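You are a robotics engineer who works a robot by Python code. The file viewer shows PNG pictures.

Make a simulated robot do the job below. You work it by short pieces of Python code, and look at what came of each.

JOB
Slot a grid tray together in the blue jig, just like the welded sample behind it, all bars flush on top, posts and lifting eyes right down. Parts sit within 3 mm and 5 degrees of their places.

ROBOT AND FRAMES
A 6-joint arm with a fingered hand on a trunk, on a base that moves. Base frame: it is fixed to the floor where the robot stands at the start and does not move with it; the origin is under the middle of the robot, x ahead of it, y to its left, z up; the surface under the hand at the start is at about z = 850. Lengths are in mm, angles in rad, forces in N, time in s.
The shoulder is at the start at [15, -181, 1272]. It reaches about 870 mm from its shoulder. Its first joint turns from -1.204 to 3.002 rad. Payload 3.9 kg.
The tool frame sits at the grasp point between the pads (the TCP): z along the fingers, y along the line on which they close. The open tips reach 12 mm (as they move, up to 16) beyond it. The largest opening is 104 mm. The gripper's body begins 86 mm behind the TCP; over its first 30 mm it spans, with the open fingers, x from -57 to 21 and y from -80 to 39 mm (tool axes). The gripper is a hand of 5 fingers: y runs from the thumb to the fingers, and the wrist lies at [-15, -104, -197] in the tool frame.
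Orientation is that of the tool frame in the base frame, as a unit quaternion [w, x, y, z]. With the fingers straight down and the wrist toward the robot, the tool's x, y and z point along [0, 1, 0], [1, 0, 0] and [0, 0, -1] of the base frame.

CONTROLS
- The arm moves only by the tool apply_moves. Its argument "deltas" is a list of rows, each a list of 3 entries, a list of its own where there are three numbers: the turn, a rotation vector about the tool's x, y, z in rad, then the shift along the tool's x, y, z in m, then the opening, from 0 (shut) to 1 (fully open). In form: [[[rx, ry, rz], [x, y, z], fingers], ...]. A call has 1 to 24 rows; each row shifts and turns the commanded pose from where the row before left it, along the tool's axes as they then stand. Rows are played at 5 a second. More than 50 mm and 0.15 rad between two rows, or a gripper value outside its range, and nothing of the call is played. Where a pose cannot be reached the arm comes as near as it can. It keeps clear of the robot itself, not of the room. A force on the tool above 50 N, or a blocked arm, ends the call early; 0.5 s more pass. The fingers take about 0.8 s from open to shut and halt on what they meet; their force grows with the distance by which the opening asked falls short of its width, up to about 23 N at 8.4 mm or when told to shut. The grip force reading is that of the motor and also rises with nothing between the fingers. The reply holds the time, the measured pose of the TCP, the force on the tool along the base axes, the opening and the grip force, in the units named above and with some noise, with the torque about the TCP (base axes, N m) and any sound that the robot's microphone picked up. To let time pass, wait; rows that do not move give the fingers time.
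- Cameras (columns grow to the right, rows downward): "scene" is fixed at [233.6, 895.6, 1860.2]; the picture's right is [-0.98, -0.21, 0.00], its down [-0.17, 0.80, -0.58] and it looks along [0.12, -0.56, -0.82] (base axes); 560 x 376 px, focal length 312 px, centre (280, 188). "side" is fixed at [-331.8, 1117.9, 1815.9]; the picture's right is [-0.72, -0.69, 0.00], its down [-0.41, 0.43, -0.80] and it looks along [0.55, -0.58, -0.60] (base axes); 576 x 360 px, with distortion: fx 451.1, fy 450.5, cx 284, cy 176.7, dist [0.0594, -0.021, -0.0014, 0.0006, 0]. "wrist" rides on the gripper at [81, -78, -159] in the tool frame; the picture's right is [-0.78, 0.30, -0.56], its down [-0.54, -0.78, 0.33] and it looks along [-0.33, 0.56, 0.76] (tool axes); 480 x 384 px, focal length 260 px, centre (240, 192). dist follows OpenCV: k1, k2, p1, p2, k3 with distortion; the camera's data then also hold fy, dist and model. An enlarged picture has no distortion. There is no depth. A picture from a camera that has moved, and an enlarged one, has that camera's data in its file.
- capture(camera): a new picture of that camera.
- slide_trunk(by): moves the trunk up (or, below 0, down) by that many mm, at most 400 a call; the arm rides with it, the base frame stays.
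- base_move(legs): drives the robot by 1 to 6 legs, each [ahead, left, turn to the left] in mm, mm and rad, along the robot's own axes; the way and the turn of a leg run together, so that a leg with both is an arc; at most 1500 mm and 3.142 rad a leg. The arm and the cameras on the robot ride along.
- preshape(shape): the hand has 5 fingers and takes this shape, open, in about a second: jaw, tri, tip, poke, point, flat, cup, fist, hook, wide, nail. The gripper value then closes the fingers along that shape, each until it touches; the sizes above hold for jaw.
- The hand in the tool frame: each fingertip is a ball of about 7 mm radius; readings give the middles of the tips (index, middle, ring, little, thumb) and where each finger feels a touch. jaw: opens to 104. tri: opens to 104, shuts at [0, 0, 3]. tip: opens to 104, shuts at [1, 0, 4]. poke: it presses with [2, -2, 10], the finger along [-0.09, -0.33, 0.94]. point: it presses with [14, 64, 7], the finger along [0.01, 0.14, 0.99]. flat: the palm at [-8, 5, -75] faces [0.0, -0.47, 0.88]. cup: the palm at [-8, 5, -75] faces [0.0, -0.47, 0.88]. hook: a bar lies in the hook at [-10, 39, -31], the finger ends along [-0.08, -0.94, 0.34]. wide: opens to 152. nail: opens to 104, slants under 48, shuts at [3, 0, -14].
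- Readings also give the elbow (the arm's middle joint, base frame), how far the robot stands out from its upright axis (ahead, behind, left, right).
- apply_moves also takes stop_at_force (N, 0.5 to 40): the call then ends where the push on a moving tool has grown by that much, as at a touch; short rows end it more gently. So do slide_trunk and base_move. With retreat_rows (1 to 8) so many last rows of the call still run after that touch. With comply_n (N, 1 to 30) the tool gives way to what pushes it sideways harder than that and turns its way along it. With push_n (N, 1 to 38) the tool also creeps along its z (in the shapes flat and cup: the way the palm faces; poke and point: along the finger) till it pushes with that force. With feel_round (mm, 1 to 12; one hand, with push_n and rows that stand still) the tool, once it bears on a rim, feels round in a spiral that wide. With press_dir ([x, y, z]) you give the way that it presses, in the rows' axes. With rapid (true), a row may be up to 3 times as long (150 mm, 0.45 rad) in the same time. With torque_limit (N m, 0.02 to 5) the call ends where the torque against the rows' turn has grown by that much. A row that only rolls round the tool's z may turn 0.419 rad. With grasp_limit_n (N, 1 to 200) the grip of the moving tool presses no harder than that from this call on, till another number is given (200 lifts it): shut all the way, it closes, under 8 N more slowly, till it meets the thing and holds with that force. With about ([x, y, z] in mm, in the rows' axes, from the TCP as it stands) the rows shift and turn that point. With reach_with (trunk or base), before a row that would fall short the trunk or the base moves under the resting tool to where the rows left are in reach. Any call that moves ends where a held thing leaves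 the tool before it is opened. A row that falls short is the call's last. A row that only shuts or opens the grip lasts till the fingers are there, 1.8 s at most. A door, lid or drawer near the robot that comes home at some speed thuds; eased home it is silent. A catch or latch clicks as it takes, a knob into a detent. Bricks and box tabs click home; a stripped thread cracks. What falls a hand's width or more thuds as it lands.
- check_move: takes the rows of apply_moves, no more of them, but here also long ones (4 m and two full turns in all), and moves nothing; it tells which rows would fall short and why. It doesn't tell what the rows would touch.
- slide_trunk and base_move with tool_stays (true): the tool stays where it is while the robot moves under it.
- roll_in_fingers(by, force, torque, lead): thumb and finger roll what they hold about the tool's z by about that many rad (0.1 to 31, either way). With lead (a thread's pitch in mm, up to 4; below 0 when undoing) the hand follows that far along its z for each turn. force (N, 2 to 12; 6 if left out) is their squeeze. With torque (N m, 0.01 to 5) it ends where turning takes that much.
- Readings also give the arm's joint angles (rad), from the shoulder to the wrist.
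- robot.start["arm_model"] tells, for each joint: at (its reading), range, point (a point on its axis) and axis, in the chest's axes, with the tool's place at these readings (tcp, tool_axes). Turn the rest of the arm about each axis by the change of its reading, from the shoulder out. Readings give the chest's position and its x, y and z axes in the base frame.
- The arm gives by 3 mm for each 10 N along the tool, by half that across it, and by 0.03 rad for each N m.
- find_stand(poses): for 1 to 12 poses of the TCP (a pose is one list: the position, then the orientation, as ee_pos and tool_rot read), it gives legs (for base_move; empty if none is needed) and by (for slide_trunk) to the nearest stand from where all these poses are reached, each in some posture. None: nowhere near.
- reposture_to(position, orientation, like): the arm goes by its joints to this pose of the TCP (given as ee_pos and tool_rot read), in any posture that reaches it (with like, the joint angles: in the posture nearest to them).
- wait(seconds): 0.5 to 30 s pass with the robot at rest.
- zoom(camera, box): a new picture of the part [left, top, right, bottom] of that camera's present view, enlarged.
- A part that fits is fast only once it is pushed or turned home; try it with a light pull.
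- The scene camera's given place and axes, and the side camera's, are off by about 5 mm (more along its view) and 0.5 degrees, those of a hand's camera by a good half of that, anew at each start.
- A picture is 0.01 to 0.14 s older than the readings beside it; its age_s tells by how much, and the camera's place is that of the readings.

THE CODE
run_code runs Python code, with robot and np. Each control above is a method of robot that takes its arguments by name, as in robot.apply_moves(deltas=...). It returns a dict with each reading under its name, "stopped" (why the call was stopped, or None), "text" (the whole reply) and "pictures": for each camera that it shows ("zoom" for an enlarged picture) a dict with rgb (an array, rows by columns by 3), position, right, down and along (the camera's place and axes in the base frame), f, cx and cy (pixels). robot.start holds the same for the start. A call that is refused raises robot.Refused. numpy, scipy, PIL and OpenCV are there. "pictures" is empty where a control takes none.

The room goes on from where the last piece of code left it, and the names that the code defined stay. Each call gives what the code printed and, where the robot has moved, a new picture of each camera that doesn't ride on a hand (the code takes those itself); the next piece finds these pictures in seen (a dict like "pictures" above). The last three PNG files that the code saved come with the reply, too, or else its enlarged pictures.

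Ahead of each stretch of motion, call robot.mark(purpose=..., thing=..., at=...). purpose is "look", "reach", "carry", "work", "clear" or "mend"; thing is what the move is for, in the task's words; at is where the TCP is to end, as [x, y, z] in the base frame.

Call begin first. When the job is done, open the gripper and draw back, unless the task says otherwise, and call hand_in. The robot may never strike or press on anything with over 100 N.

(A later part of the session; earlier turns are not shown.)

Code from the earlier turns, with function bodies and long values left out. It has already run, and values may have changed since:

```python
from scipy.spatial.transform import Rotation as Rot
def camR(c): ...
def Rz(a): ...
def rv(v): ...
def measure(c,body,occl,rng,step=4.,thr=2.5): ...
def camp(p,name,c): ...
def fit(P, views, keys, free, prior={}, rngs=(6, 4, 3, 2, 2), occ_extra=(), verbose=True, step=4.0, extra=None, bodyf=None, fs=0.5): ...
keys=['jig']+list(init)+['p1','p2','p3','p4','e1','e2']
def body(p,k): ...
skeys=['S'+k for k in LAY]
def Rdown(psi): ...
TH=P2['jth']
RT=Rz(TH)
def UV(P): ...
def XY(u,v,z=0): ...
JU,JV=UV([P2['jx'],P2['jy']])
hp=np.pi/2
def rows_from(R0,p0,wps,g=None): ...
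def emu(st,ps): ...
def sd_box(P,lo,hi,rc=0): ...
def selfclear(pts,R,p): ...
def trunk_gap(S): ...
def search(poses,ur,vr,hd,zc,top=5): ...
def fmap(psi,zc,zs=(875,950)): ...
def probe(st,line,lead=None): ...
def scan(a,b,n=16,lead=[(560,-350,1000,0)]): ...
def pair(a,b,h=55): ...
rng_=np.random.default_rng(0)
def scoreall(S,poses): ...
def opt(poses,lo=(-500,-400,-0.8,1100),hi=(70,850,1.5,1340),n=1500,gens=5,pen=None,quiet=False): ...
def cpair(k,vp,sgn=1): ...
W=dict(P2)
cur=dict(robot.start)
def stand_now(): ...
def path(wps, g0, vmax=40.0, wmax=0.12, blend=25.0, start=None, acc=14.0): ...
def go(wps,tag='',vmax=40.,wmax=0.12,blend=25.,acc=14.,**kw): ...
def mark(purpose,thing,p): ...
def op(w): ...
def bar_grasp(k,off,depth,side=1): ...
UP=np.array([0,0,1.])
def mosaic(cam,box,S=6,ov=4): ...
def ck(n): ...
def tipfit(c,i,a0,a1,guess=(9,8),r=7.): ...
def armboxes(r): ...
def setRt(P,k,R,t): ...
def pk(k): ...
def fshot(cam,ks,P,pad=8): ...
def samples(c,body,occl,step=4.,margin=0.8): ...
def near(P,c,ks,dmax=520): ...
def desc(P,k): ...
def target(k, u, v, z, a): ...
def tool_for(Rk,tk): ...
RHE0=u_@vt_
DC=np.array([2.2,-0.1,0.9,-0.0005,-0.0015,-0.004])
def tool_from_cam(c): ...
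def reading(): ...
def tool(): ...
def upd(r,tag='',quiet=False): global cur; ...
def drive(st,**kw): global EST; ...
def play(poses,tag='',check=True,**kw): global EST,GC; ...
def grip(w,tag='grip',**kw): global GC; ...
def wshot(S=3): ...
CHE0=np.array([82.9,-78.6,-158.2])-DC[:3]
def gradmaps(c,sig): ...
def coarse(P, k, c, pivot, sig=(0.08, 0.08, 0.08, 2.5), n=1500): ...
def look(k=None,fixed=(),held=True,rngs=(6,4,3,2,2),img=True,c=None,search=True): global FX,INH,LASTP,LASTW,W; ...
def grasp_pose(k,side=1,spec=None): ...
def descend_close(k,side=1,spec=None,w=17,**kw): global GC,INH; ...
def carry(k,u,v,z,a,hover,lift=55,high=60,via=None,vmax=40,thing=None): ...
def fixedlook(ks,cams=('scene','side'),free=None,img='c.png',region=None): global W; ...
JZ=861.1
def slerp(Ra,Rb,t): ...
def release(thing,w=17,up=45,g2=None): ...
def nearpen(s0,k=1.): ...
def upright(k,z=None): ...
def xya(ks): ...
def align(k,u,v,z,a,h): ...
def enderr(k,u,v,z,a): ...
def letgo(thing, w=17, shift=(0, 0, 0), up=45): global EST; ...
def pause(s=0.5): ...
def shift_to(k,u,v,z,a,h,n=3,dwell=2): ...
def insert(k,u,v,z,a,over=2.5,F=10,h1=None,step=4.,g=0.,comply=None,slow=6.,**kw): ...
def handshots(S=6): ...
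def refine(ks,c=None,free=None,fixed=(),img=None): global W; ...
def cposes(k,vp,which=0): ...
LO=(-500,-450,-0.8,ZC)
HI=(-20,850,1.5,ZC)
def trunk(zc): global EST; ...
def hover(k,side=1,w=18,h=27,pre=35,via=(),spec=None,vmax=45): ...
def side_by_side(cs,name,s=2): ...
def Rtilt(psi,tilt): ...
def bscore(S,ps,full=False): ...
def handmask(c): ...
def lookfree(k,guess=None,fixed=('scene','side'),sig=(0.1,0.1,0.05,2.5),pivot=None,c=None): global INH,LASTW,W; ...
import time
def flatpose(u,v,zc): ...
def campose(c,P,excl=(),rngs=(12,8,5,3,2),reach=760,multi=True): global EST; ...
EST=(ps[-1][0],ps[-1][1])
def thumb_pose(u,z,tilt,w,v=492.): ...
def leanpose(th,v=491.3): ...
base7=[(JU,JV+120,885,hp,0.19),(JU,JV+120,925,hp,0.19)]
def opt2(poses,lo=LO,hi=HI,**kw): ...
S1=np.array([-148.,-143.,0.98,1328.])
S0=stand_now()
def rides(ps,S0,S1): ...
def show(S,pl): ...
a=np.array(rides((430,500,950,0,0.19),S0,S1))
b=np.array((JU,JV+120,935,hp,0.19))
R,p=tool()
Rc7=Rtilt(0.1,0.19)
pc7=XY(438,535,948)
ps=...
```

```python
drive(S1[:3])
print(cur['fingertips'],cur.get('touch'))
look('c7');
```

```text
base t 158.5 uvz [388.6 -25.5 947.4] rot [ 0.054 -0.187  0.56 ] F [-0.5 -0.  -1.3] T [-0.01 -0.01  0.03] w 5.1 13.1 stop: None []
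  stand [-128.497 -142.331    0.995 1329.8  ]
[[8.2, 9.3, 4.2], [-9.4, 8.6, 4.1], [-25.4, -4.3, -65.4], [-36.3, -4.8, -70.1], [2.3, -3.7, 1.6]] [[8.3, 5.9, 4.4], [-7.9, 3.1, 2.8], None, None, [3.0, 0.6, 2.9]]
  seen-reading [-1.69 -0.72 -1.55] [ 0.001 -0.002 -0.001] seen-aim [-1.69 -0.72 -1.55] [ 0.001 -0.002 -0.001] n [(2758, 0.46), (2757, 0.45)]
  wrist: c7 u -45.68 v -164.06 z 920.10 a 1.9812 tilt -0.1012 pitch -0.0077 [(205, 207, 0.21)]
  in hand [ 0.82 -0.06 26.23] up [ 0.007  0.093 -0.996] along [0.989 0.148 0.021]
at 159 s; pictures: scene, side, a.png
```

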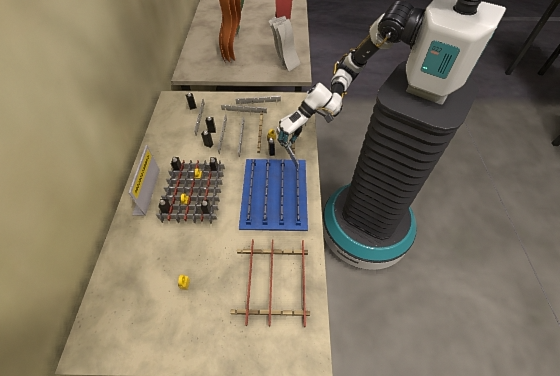

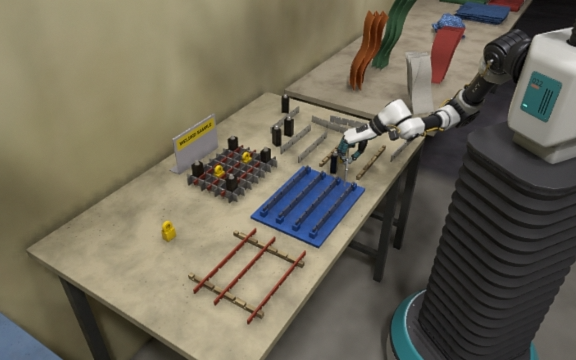

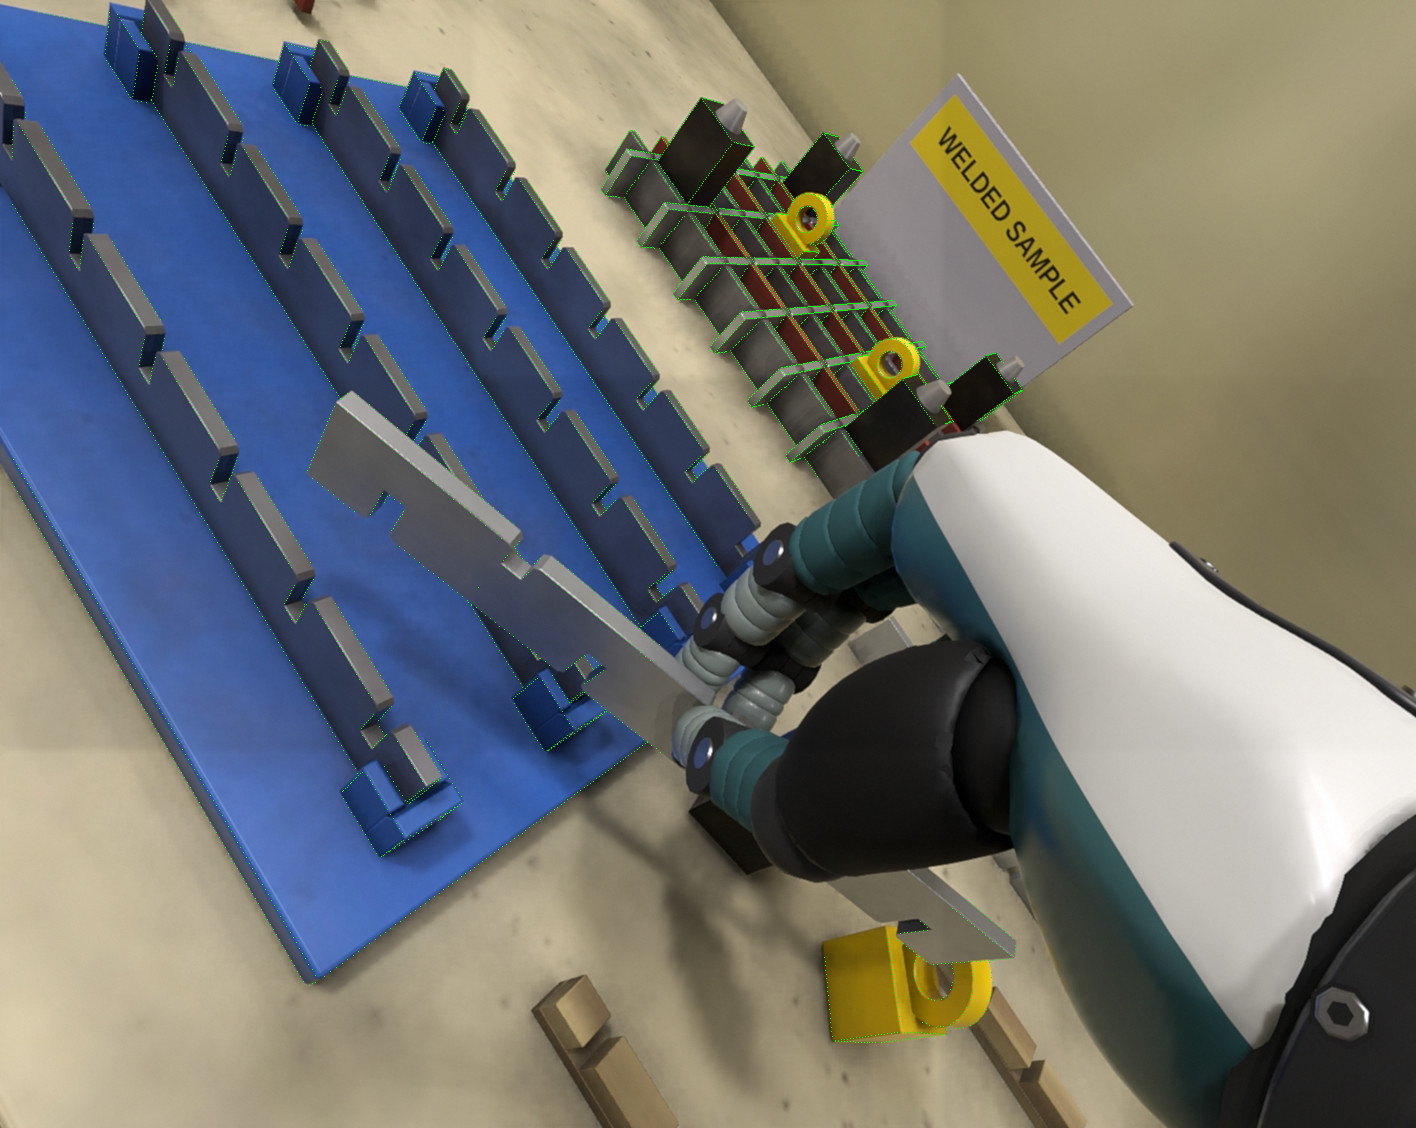

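```python
S1=stand_now()
Rk=Rz(TH+np.pi); tk=XY(JU,JV+120.2,JZ); print('now',desc(W,'c7'))
Rt,pt=tool_for(Rk,tk); print(UV(pt),(Rot.from_matrix(Rt@Rdown(TH+hp).T).as_rotvec()@RT))
show(S1,[(436,261,885,1.72,0.09),(436,261,925,1.72,0.09)]+[(592,-153,870,0),(678,-160,870,0),(592,-153,975,0),(514,34,975,0.78),(500,-20,975,0.78)])
R,p=tool()
ps=path([(slerp(R,Rt,0.12),p+XY(-4,45,1),0),(Rt,pt+UP*55+XY(0,-12,0),0),(Rt,pt+UP*37,0)],0,vmax=36,wmax=0.11,acc=9,blend=22)
print(len(ps))
mark('carry','cross bar',pt)
play(ps+[ps[-1]],'carry')
print(cur['fingertips'],cur.get('touch'))
look('c7'); enderr('c7',0,120.2,JZ,0)
```

```text
now c7 u -45.68 v -164.06 z 920.10 a 1.9812 tilt -0.1012 pitch -0.0077
[437.765 259.19  887.213] [0.092 0.014 0.149]
[436.   261.   885.     1.72   0.09] [0.39] [ 0.85  0.21  0.73  0.75 -1.13 -1.02] [85.] [0.15]
[436.   261.   925.     1.72   0.09] [0.45] [ 0.82  0.22  0.92  0.72 -1.25 -0.91] [84.] [0.22]
[ 592 -153  870    0] [0.47] [-0.07  0.84  1.43  0.28 -1.03  1.1 ] [136.] [0.29]
[ 678 -160  870    0] [0.51] [ 0.35  0.77  0.9   0.31 -0.88  0.72] [132.] [0.21]
[ 592 -153  975    0] [0.08] [-0.39  1.36  1.72  0.6  -1.02  1.47] [184.] [0.03]
[514.    34.   975.     0.78] [0.36] [ 0.23  0.68  1.72  0.51 -1.28  0.31] [114.] [0.32]
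[500.   -20.   975.     0.78] [0.49] [-0.06  0.97  1.89  0.66 -1.1   0.54] [157.] [0.2]
15
carry t 162.6 uvz [438.2 260.8 924.5] rot [ 0.083 -0.058  1.721] F [-0.8 -0.8 -1.9] T [ 0.   -0.03  0.02] w 4.5 12.7 stop: None []
   n 16 reading-aim [0.39 1.61 0.29] [-0.004  0.001  0.002]
[[8.2, 9.3, 4.2], [-9.4, 8.6, 4.1], [-25.4, -4.3, -65.4], [-36.3, -4.8, -70.1], [2.3, -3.7, 1.6]] [[9.3, 5.6, 4.0], [-7.3, 3.0, 2.7], None, None, [2.1, -0.4, 2.4]]
  seen-reading [-1.79 -1.4  -0.9 ] [-0.003  0.    -0.001] seen-aim [-1.4   0.21 -0.62] [-0.008  0.001  0.001] n [(959, 0.44), (553, 0.5)]
  wrist: c7 u -2.11 v 118.36 z 896.64 a -0.0001 tilt 0.0678 pitch -0.0203 [(199, 206, 0.21)]
  in hand [ 1.76 -1.85 26.92] up [-0.021  0.149 -0.989] along [0.988 0.152 0.002]
   end errors [[-2.13, -1.91, 33.71], [-2.1, -1.77, 37.36]]
at 163 s; pictures: scene, side, a.png
```

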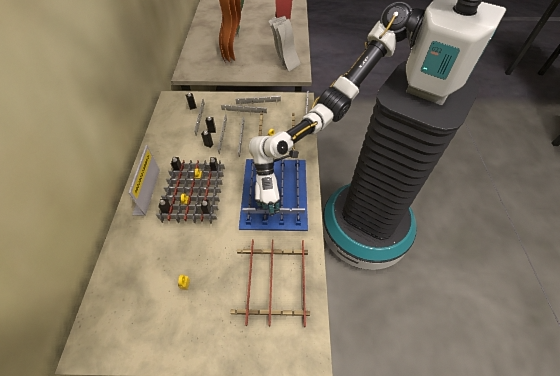

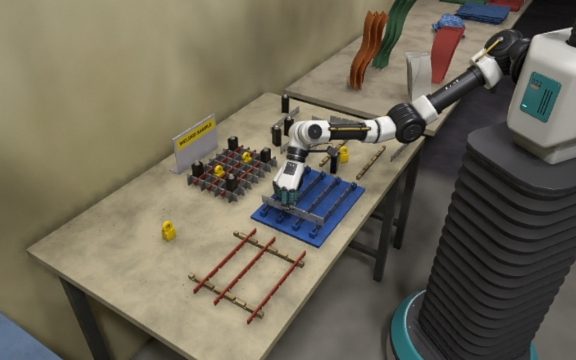

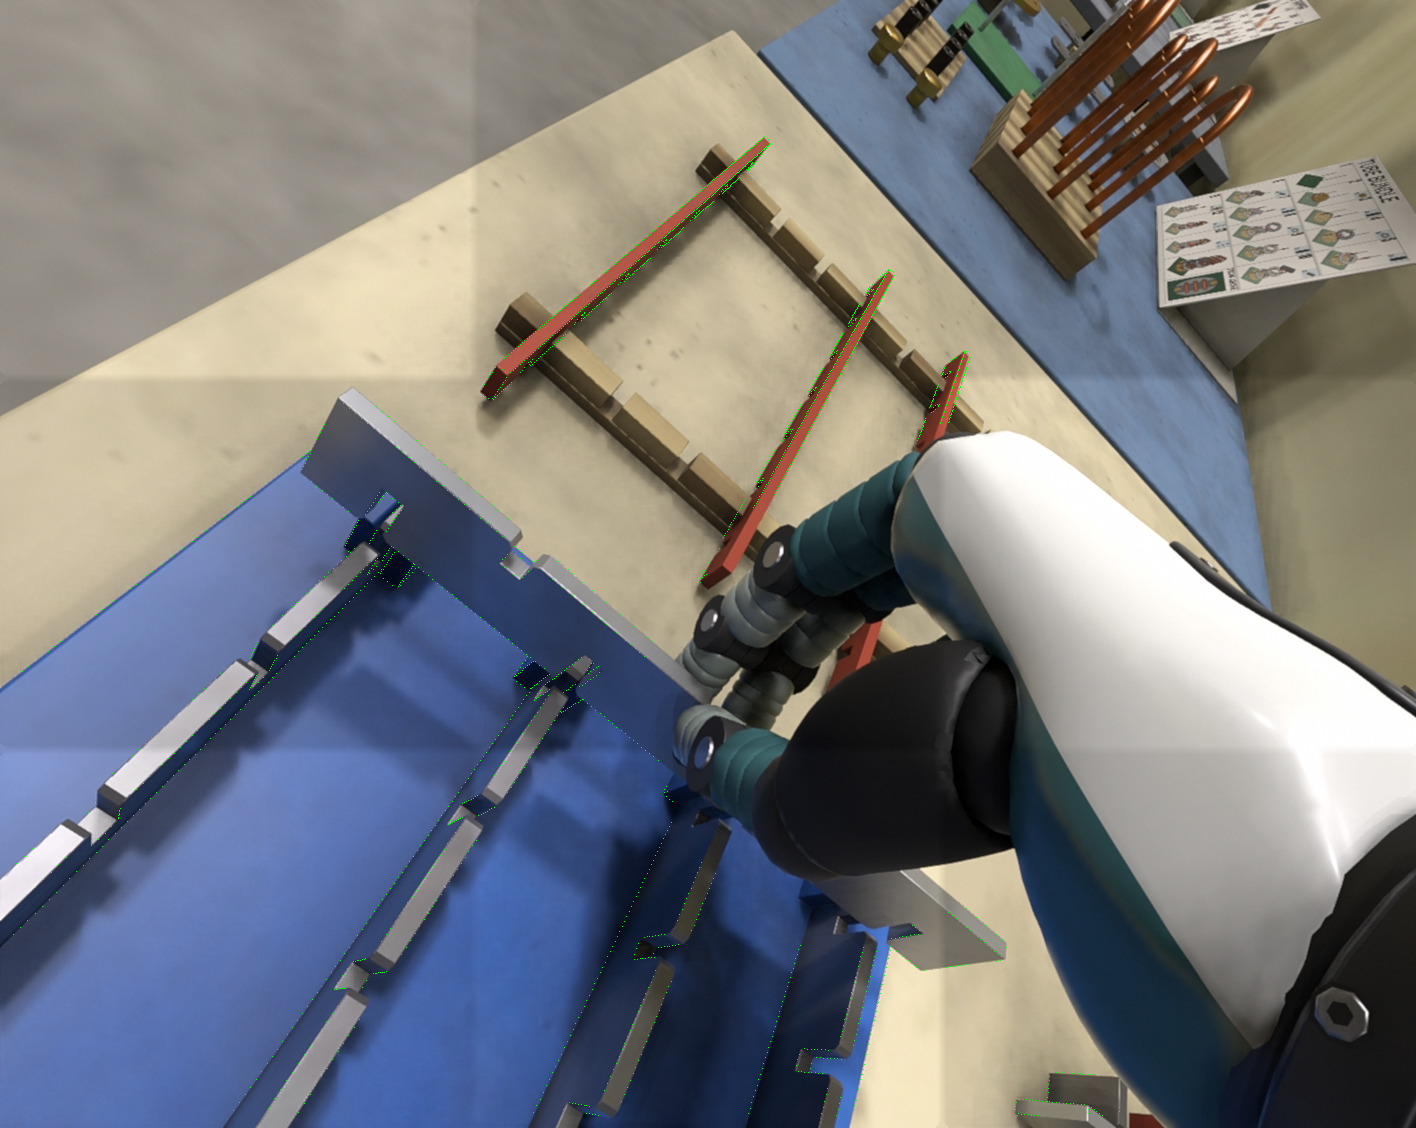

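```python
look('c7',fixed=('scene','side'),img=False); enderr('c7',0,120.2,JZ,0)
shift_to('c7',0,120.2,JZ,0,31.5,n=3,dwell=2)
look('c7',fixed=('scene','side')); enderr('c7',0,120.2,JZ,0)
```

```text
seen-reading [-1.79 -1.4  -0.91] [-0.003  0.    -0.001] seen-aim [-0. -0. -0.] [-0. -0.  0.] n [(955, 0.43), (550, 0.52)]
  wrist: c7 u -2.12 v 118.36 z 896.63 a -0.0001 tilt 0.0679 pitch -0.0202 [(192, 199, 0.21)]
  all:   c7 u -2.06 v 118.12 z 896.90 a 0.0013 tilt 0.0716 pitch -0.0223 [(195, 203, 0.33), (207, 210, 0.24), (204, 204, 0.19)]
  in hand [ 1.74 -2.07 26.63] up [-0.023  0.152 -0.988] along [0.989 0.15  0.   ]
   end errors [[-2.08, -2.04, 33.8], [-2.03, -2.12, 37.8]]
align t 163.8 uvz [439.8 260.4 921.4] rot [ 0.12  -0.142  1.723] F [ 0.1 -1.1 -2. ] T [-0.01 -0.01 -0.01] w 4.5 13.4 stop: None []
   n 5 reading-aim [1.97 0.81 2.13] [ 0.009 -0.002  0.005]
   tips [[8.2, 9.3, 4.2], [-9.4, 8.6, 4.1], [-25.4, -4.3, -65.4], [-36.3, -4.8, -70.1], [2.3, -3.7, 1.6]]
  seen-reading [-1.04 -1.06 -1.81] [-0.004 -0.    -0.004] seen-aim [ 0.94 -0.24  0.32] [ 0.005 -0.002  0.001] n [(952, 0.47), (629, 0.56)]
  wrist: c7 u 0.87 v 120.23 z 892.66 a 0.0014 tilt -0.0053 pitch 0.0017 [(200, 203, 0.23)]
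  all:   c7 u 0.93 v 119.99 z 892.88 a 0.0028 tilt -0.0002 pitch -0.0000 [(200, 204, 0.34), (217, 225, 0.26), (219, 222, 0.22)]
  in hand [ 1.83 -2.18 26.66] up [-0.026  0.157 -0.987] along [ 0.989  0.149 -0.002]
   end errors [[0.93, 0.04, 31.78], [0.93, -0.46, 31.78]]
at 164 s; pictures: scene, side, a.png, b.png
```

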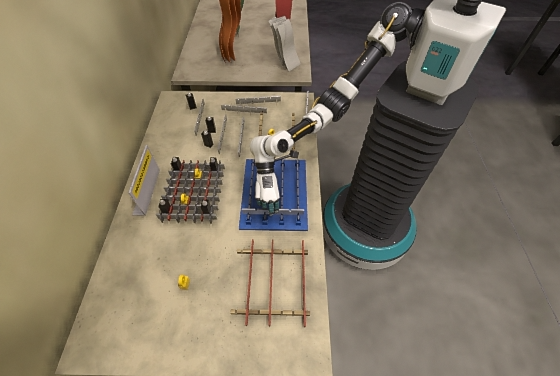

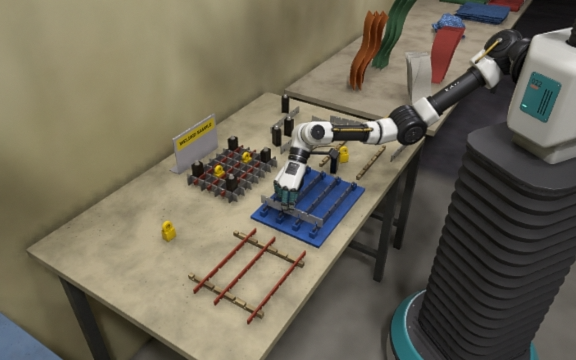

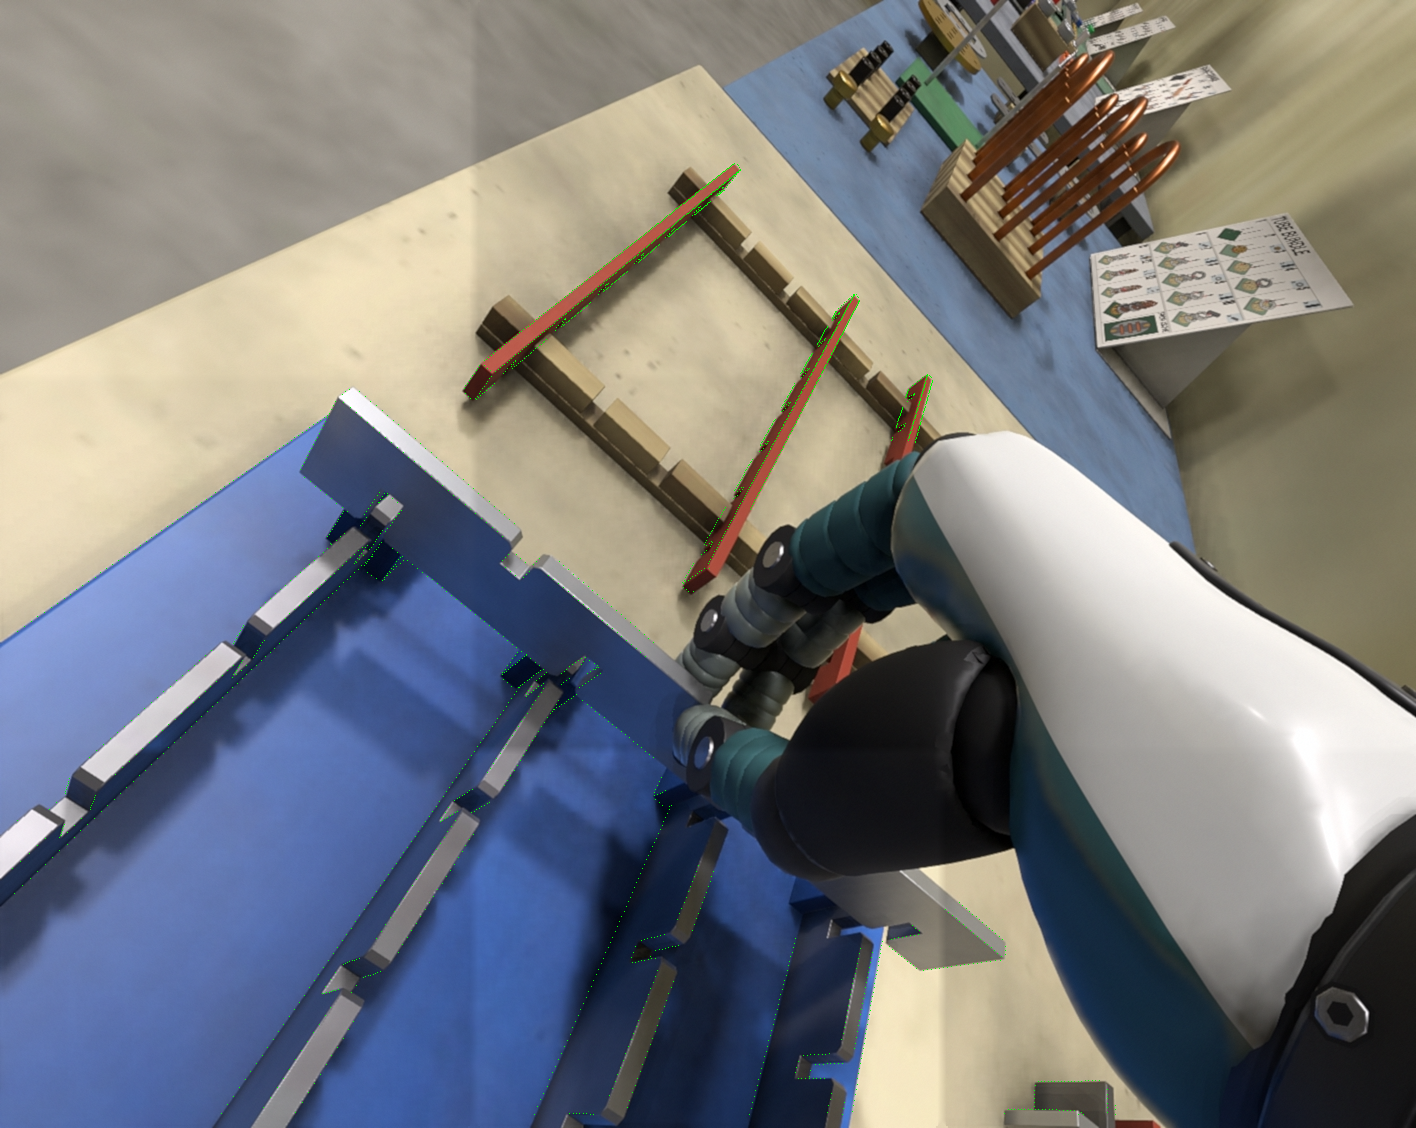

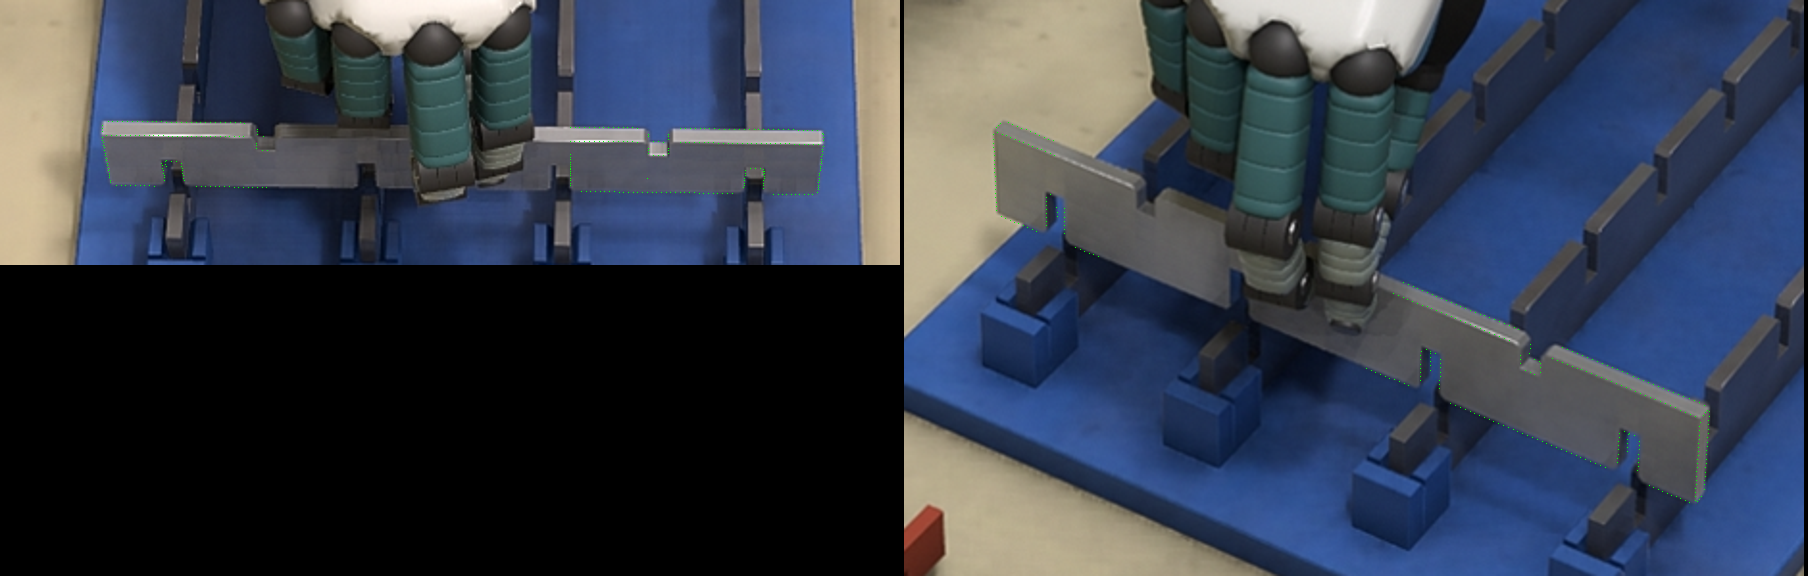

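```python
def lower_to(k,u,v,z,a,h,F=6,step=4.,dwell=1,first=1.0,g=0.,**kw):
    Rk,tk=target(k,u,v,z,a); Rt,pt=tool_for(Rk,tk); R,p=tool(); h0=p[2]-pt[2]
    n=max(1,int(np.ceil((h0-first-1.5-h)/step))); hs=[h0-first,h0-first-1.5]+list(np.linspace(h0-first-1.5,h,n+1)[1:])+[h]*dwell
    r=play([(Rt,pt+UP*x,g) for x in hs],'lower',stop_at_force=F,**kw); print('   tips',cur['fingertips']); return r
mark('work','cross bar',tool_for(*target('c7',0,120.2,JZ,0))[1])
lower_to('c7',0,120.2,JZ,0,17.)
look('c7',fixed=('scene','side')); enderr('c7',0,120.2,JZ,0)
```

```text
lower t 165.7 uvz [440.1 260.2 906.2] rot [ 0.119 -0.14   1.711] F [-0.6  0.8 -2.2] T [0.   0.   0.04] w 4.5 13.3 stop: None []
   n 7 reading-aim [2.25 0.69 1.39] [ 0.002  0.001 -0.006]
   tips [[8.2, 9.3, 4.2], [-9.4, 8.6, 4.1], [-25.4, -4.3, -65.4], [-36.3, -4.8, -70.1], [1.1, -4.3, 1.3]]
  seen-reading [-2.47  1.58 -1.73] [-0.002  0.    -0.001] seen-aim [-0.22  2.26 -0.34] [-0.     0.002 -0.007] n [(806, 0.46), (585, 0.6)]
  wrist: c7 u -0.06 v 122.61 z 877.58 a 0.0235 tilt 0.0010 pitch -0.0024 [(181, 188, 0.2)]
  all:   c7 u -0.13 v 121.47 z 879.12 a 0.0242 tilt -0.0030 pitch -0.0037 [(158, 188, 0.4), (215, 218, 0.32), (201, 205, 0.64)]
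  in hand [ 1.82 -2.97 25.16] up [-0.028  0.154 -0.988] along [ 0.993  0.119 -0.009]
   end errors [[-0.16, 3.44, 17.69], [-0.11, -0.91, 18.36]]
at 166 s; pictures: scene, side, a.png, b.png
```

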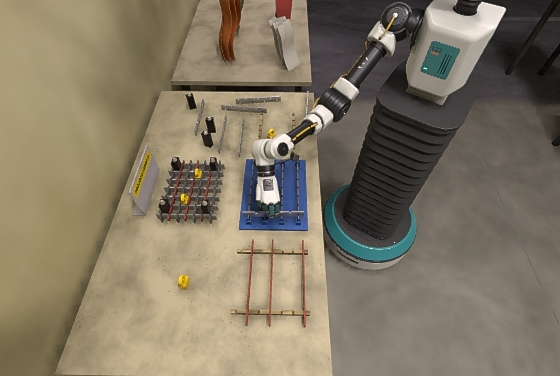

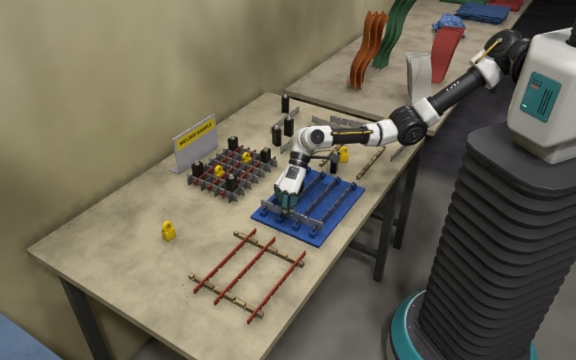

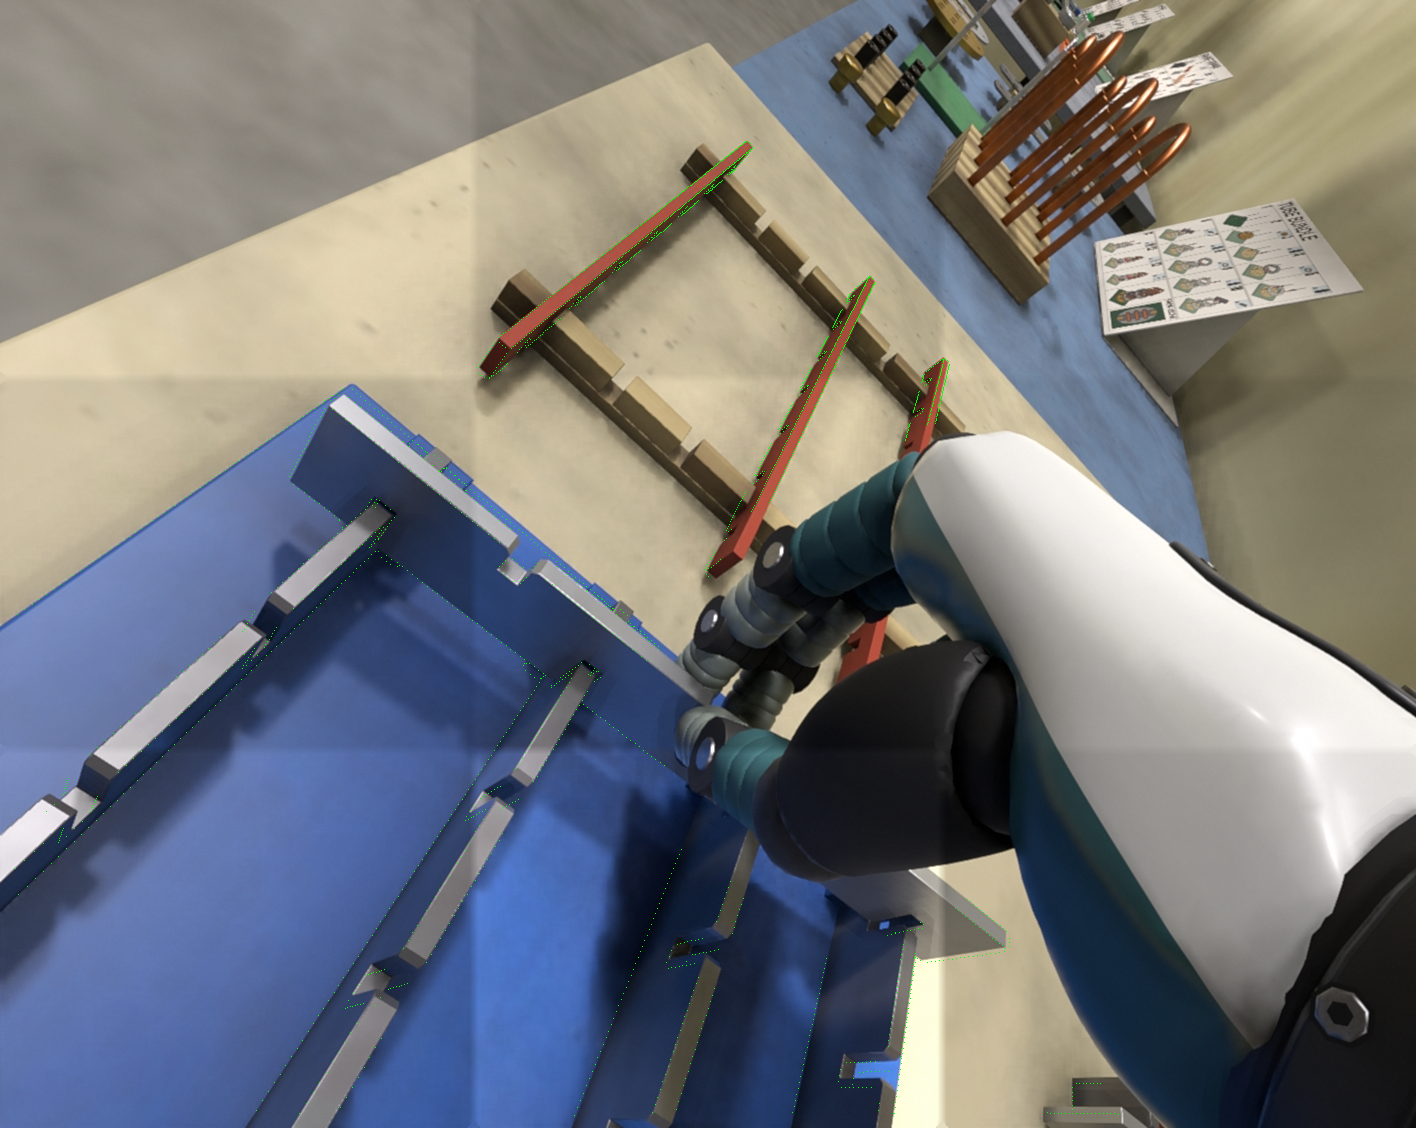

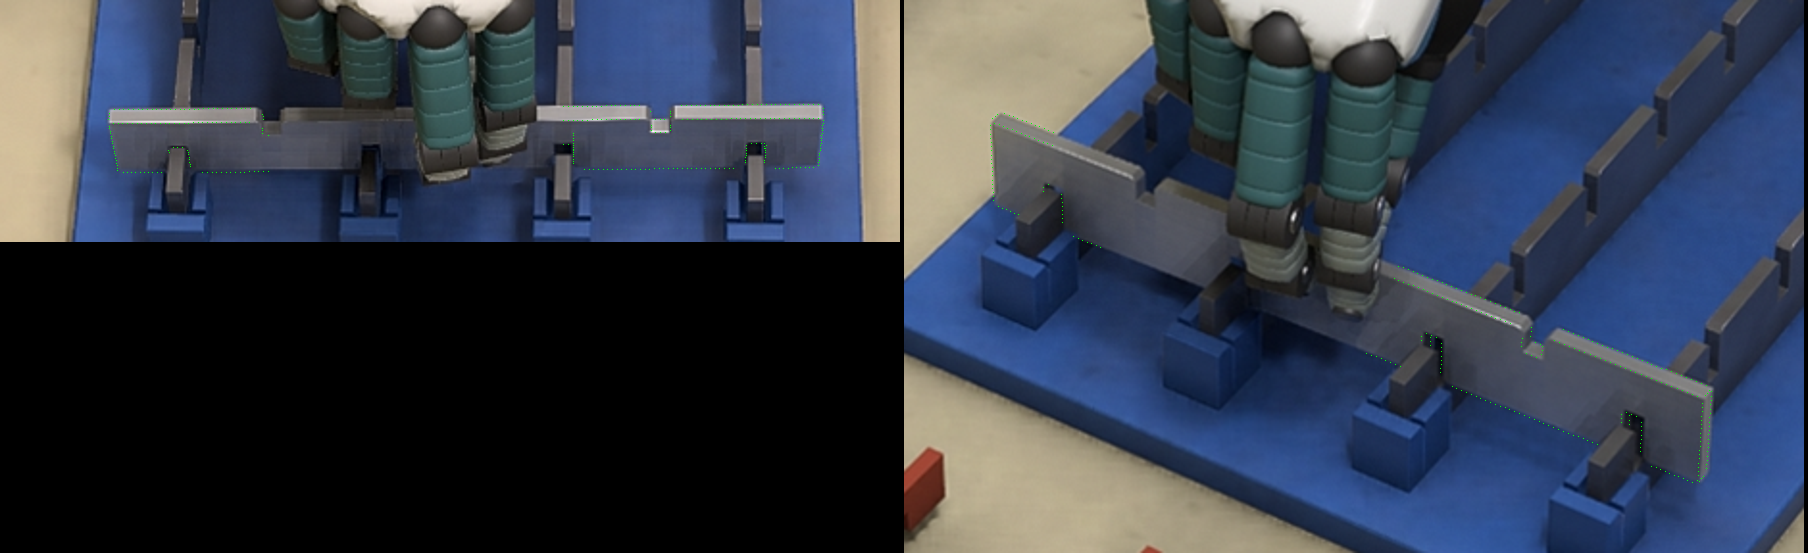

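```python
def matchscore(P,c,ks,excl):
    cc=camp(P,'w',c); bs={k:body(P,k) for k in list(ks)+list(excl)}; s=0
    for k in ks:
        m=measure(cc,bs[k],list(bs.values()),2,4.)
        if m is not None and len(m['ei']): s+=(m['w']*np.exp(-0.5*(m['off']/0.7)**2)).sum()
    return s
def campose(c,P,excl=(),rngs=(12,8,5,3,2),reach=760,multi=True):
    global EST
    R=c['tool'][0]; P=dict(P); d=np.r_[R@(DC[:3]*0.5),R@DC[3:]]
    for k,x in zip(ck('w'),d): P[k]=x
    ks=near(P,c,[k for k in keys if k not in excl])
    ks+=skeys if np.linalg.norm(body(P,'Sc4')[3]-c['position'])<reach else []
    pr={k:(x,2. if i<3 else 0.006) for i,(k,x) in enumerate(zip(ck('w'),d))}
    def run(Q,rg):
        Q,sd,st=fit(Q,[(lambda p:camp(p,'w',c),ks,list(excl))],ks,ck('w'),pr,rngs=rg); return (matchscore(Q,c,ks,excl),Q,st)
    res=[run(P,rngs)]
    if multi:
        Re,pe=tool(); Q=dict(P); Rc_=rv(DC[3:])@RHE0
        dd=np.r_[pe+Re@(CHE0+DC[:3])-c['position'],Rot.from_matrix((Re@Rc_)@camR(c)).as_rotvec()]
        for k,x in zip(ck('w'),dd): Q[k]=x
        res.append(run(Q,(8,5,3,2)))
        b=max(res,key=lambda x:x[0])[1]
        for s in(XY(0,2.2,0),XY(0,-2.2,0),XY(2.2,0,0),XY(-2.2,0,0),UP*2.2,-UP*2.2):
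            Q=dict(b)
            for k,x in zip(ck('w'),s): Q[k]+=x
            res.append(run(Q,(6,4,2,2)))
    _,P,st=max(res,key=lambda x:x[0]); globals()['LASTST']=st
    Rt,pt=tool_from_cam(camp(P,'w',c)); Re,pe=tool(); Rr,pr_=c['tool']
    print('  seen-reading',UV(pt-pr_).round(2),(Rot.from_matrix(Rt@Rr.T).as_rotvec()@RT).round(4),'seen-aim',UV(pt-pe).round(2),(Rot.from_matrix(Rt@Re.T).as_rotvec()@RT).round(4),'scores',[int(x[0]) for x in res])
    EST=(Rt,pt)
    return P,ks
t0=time.time()
look('c7',fixed=('scene','side')); enderr('c7',0,120.2,JZ,0); print(time.time()-t0)
```

```text
seen-reading [-2.43 -0.68 -1.71] [-0.002  0.001 -0.001] seen-aim [ 0.04 -2.25  0.01] [-0.     0.001  0.   ] scores [518, 513, 505, 559, 295, 337, 520, 559]
  wrist: c7 u -0.02 v 120.34 z 877.61 a 0.0237 tilt 0.0009 pitch -0.0030 [(176, 182, 0.2)]
  all:   c7 u 0.01 v 120.19 z 877.70 a 0.0248 tilt 0.0049 pitch -0.0043 [(179, 184, 0.27), (213, 215, 0.27), (202, 204, 0.25)]
  in hand [ 1.6  -2.25 26.74] up [-0.029  0.162 -0.986] along [ 0.993  0.119 -0.009]
   end errors [[-0.02, 2.22, 16.22], [0.04, -2.24, 16.99]]
23.62174367904663
at 166 s; pictures: a.png, b.png
```

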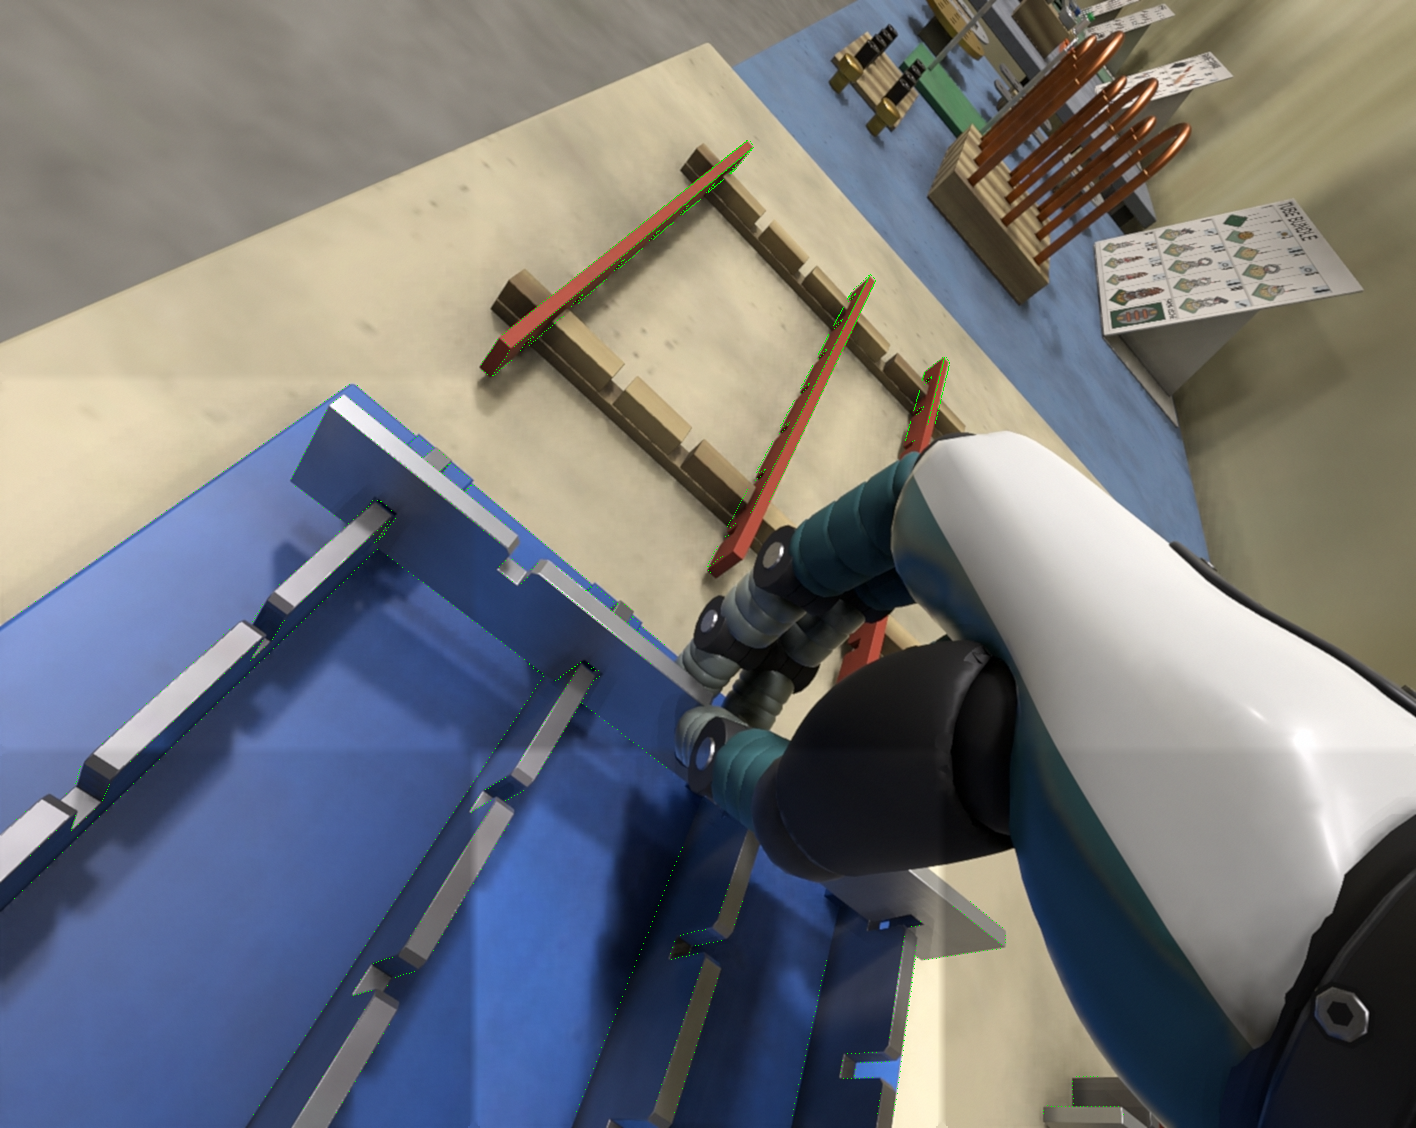

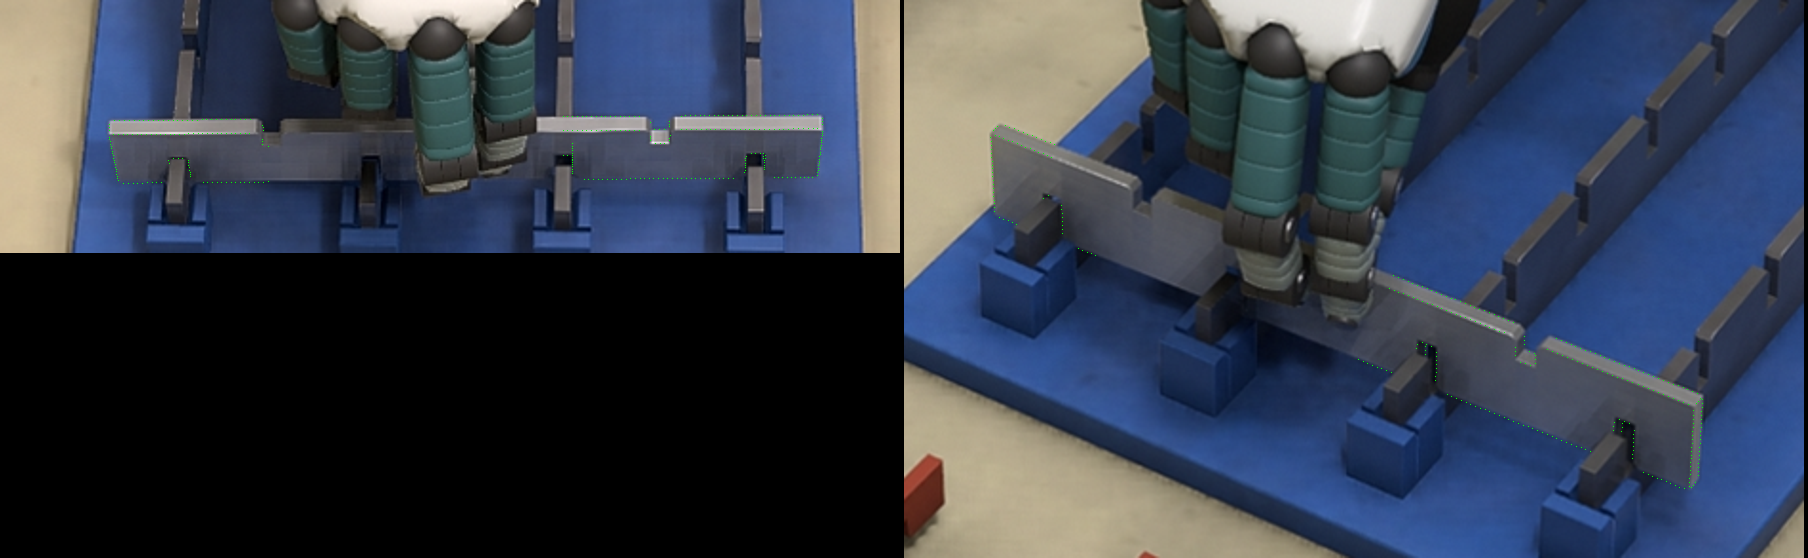

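```python
def seat(k,u,v,z,a,over=2.5,F=10,hold=2,slow=4.5,step=4.,g=0.,comply=None,**kw):
    Rk,tk=target(k,u,v,z,a); Rt,pt=tool_for(Rk,tk); R,p=tool(); h=p[2]-pt[2]
    hs=[h-0.2*i for i in range(hold)]; hs+=list(np.arange(hs[-1]-1.5,hs[-1]-slow-.01,-1.5))
    n=max(1,int(np.ceil((hs[-1]+over)/step))); hs+=list(np.linspace(hs[-1],-over,n+1)[1:])
    if comply: kw['comply_n']=comply
    r=play([(Rt,pt+UP*x,g) for x in hs],'seat',stop_at_force=F,**kw); print('   tips',cur['fingertips']); return r
seat('c7',0,120.2,JZ,0,over=2.,F=8)
look('c7',fixed=('scene','side')); enderr('c7',0,120.2,JZ,0)
```

```text
seat t 167.8 uvz [438.2 260.9 890.7] rot [ 0.113 -0.147  1.692] F [ 0.4 -0.2  0.8] T [-0.01  0.   -0.02] w 4.4 13.2 stop: None []
   n 9 reading-aim [0.69 1.5  4.82] [-0.001 -0.003  0.007]
   tips [[6.8, 10.0, 3.9], [-9.4, 8.6, 4.1], [-25.4, -4.3, -65.4], [-36.3, -4.8, -70.1], [1.1, -4.3, 1.3]]
  seen-reading [-0.61 -1.27 -2.7 ] [-0.002 -0.002  0.   ] seen-aim [0.08 0.23 2.11] [-0.003 -0.005  0.007] scores [587, 588, 587, 588, 227, 361, 587, 587]
  wrist: c7 u 0.07 v 120.30 z 861.32 a -0.0011 tilt 0.0054 pitch 0.0009 [(156, 161, 0.15)]
  all:   c7 u 0.12 v 120.16 z 861.40 a -0.0007 tilt 0.0087 pitch 0.0005 [(157, 161, 0.22), (185, 191, 0.17), (157, 159, 0.16)]
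  in hand [ 1.7  -2.4  26.51] up [-0.034  0.167 -0.985] along [ 0.992  0.128 -0.013]
   end errors [[0.12, -0.11, 0.35], [0.12, 0.02, 0.26]]
at 168 s; pictures: scene, side, a.png, b.png
```

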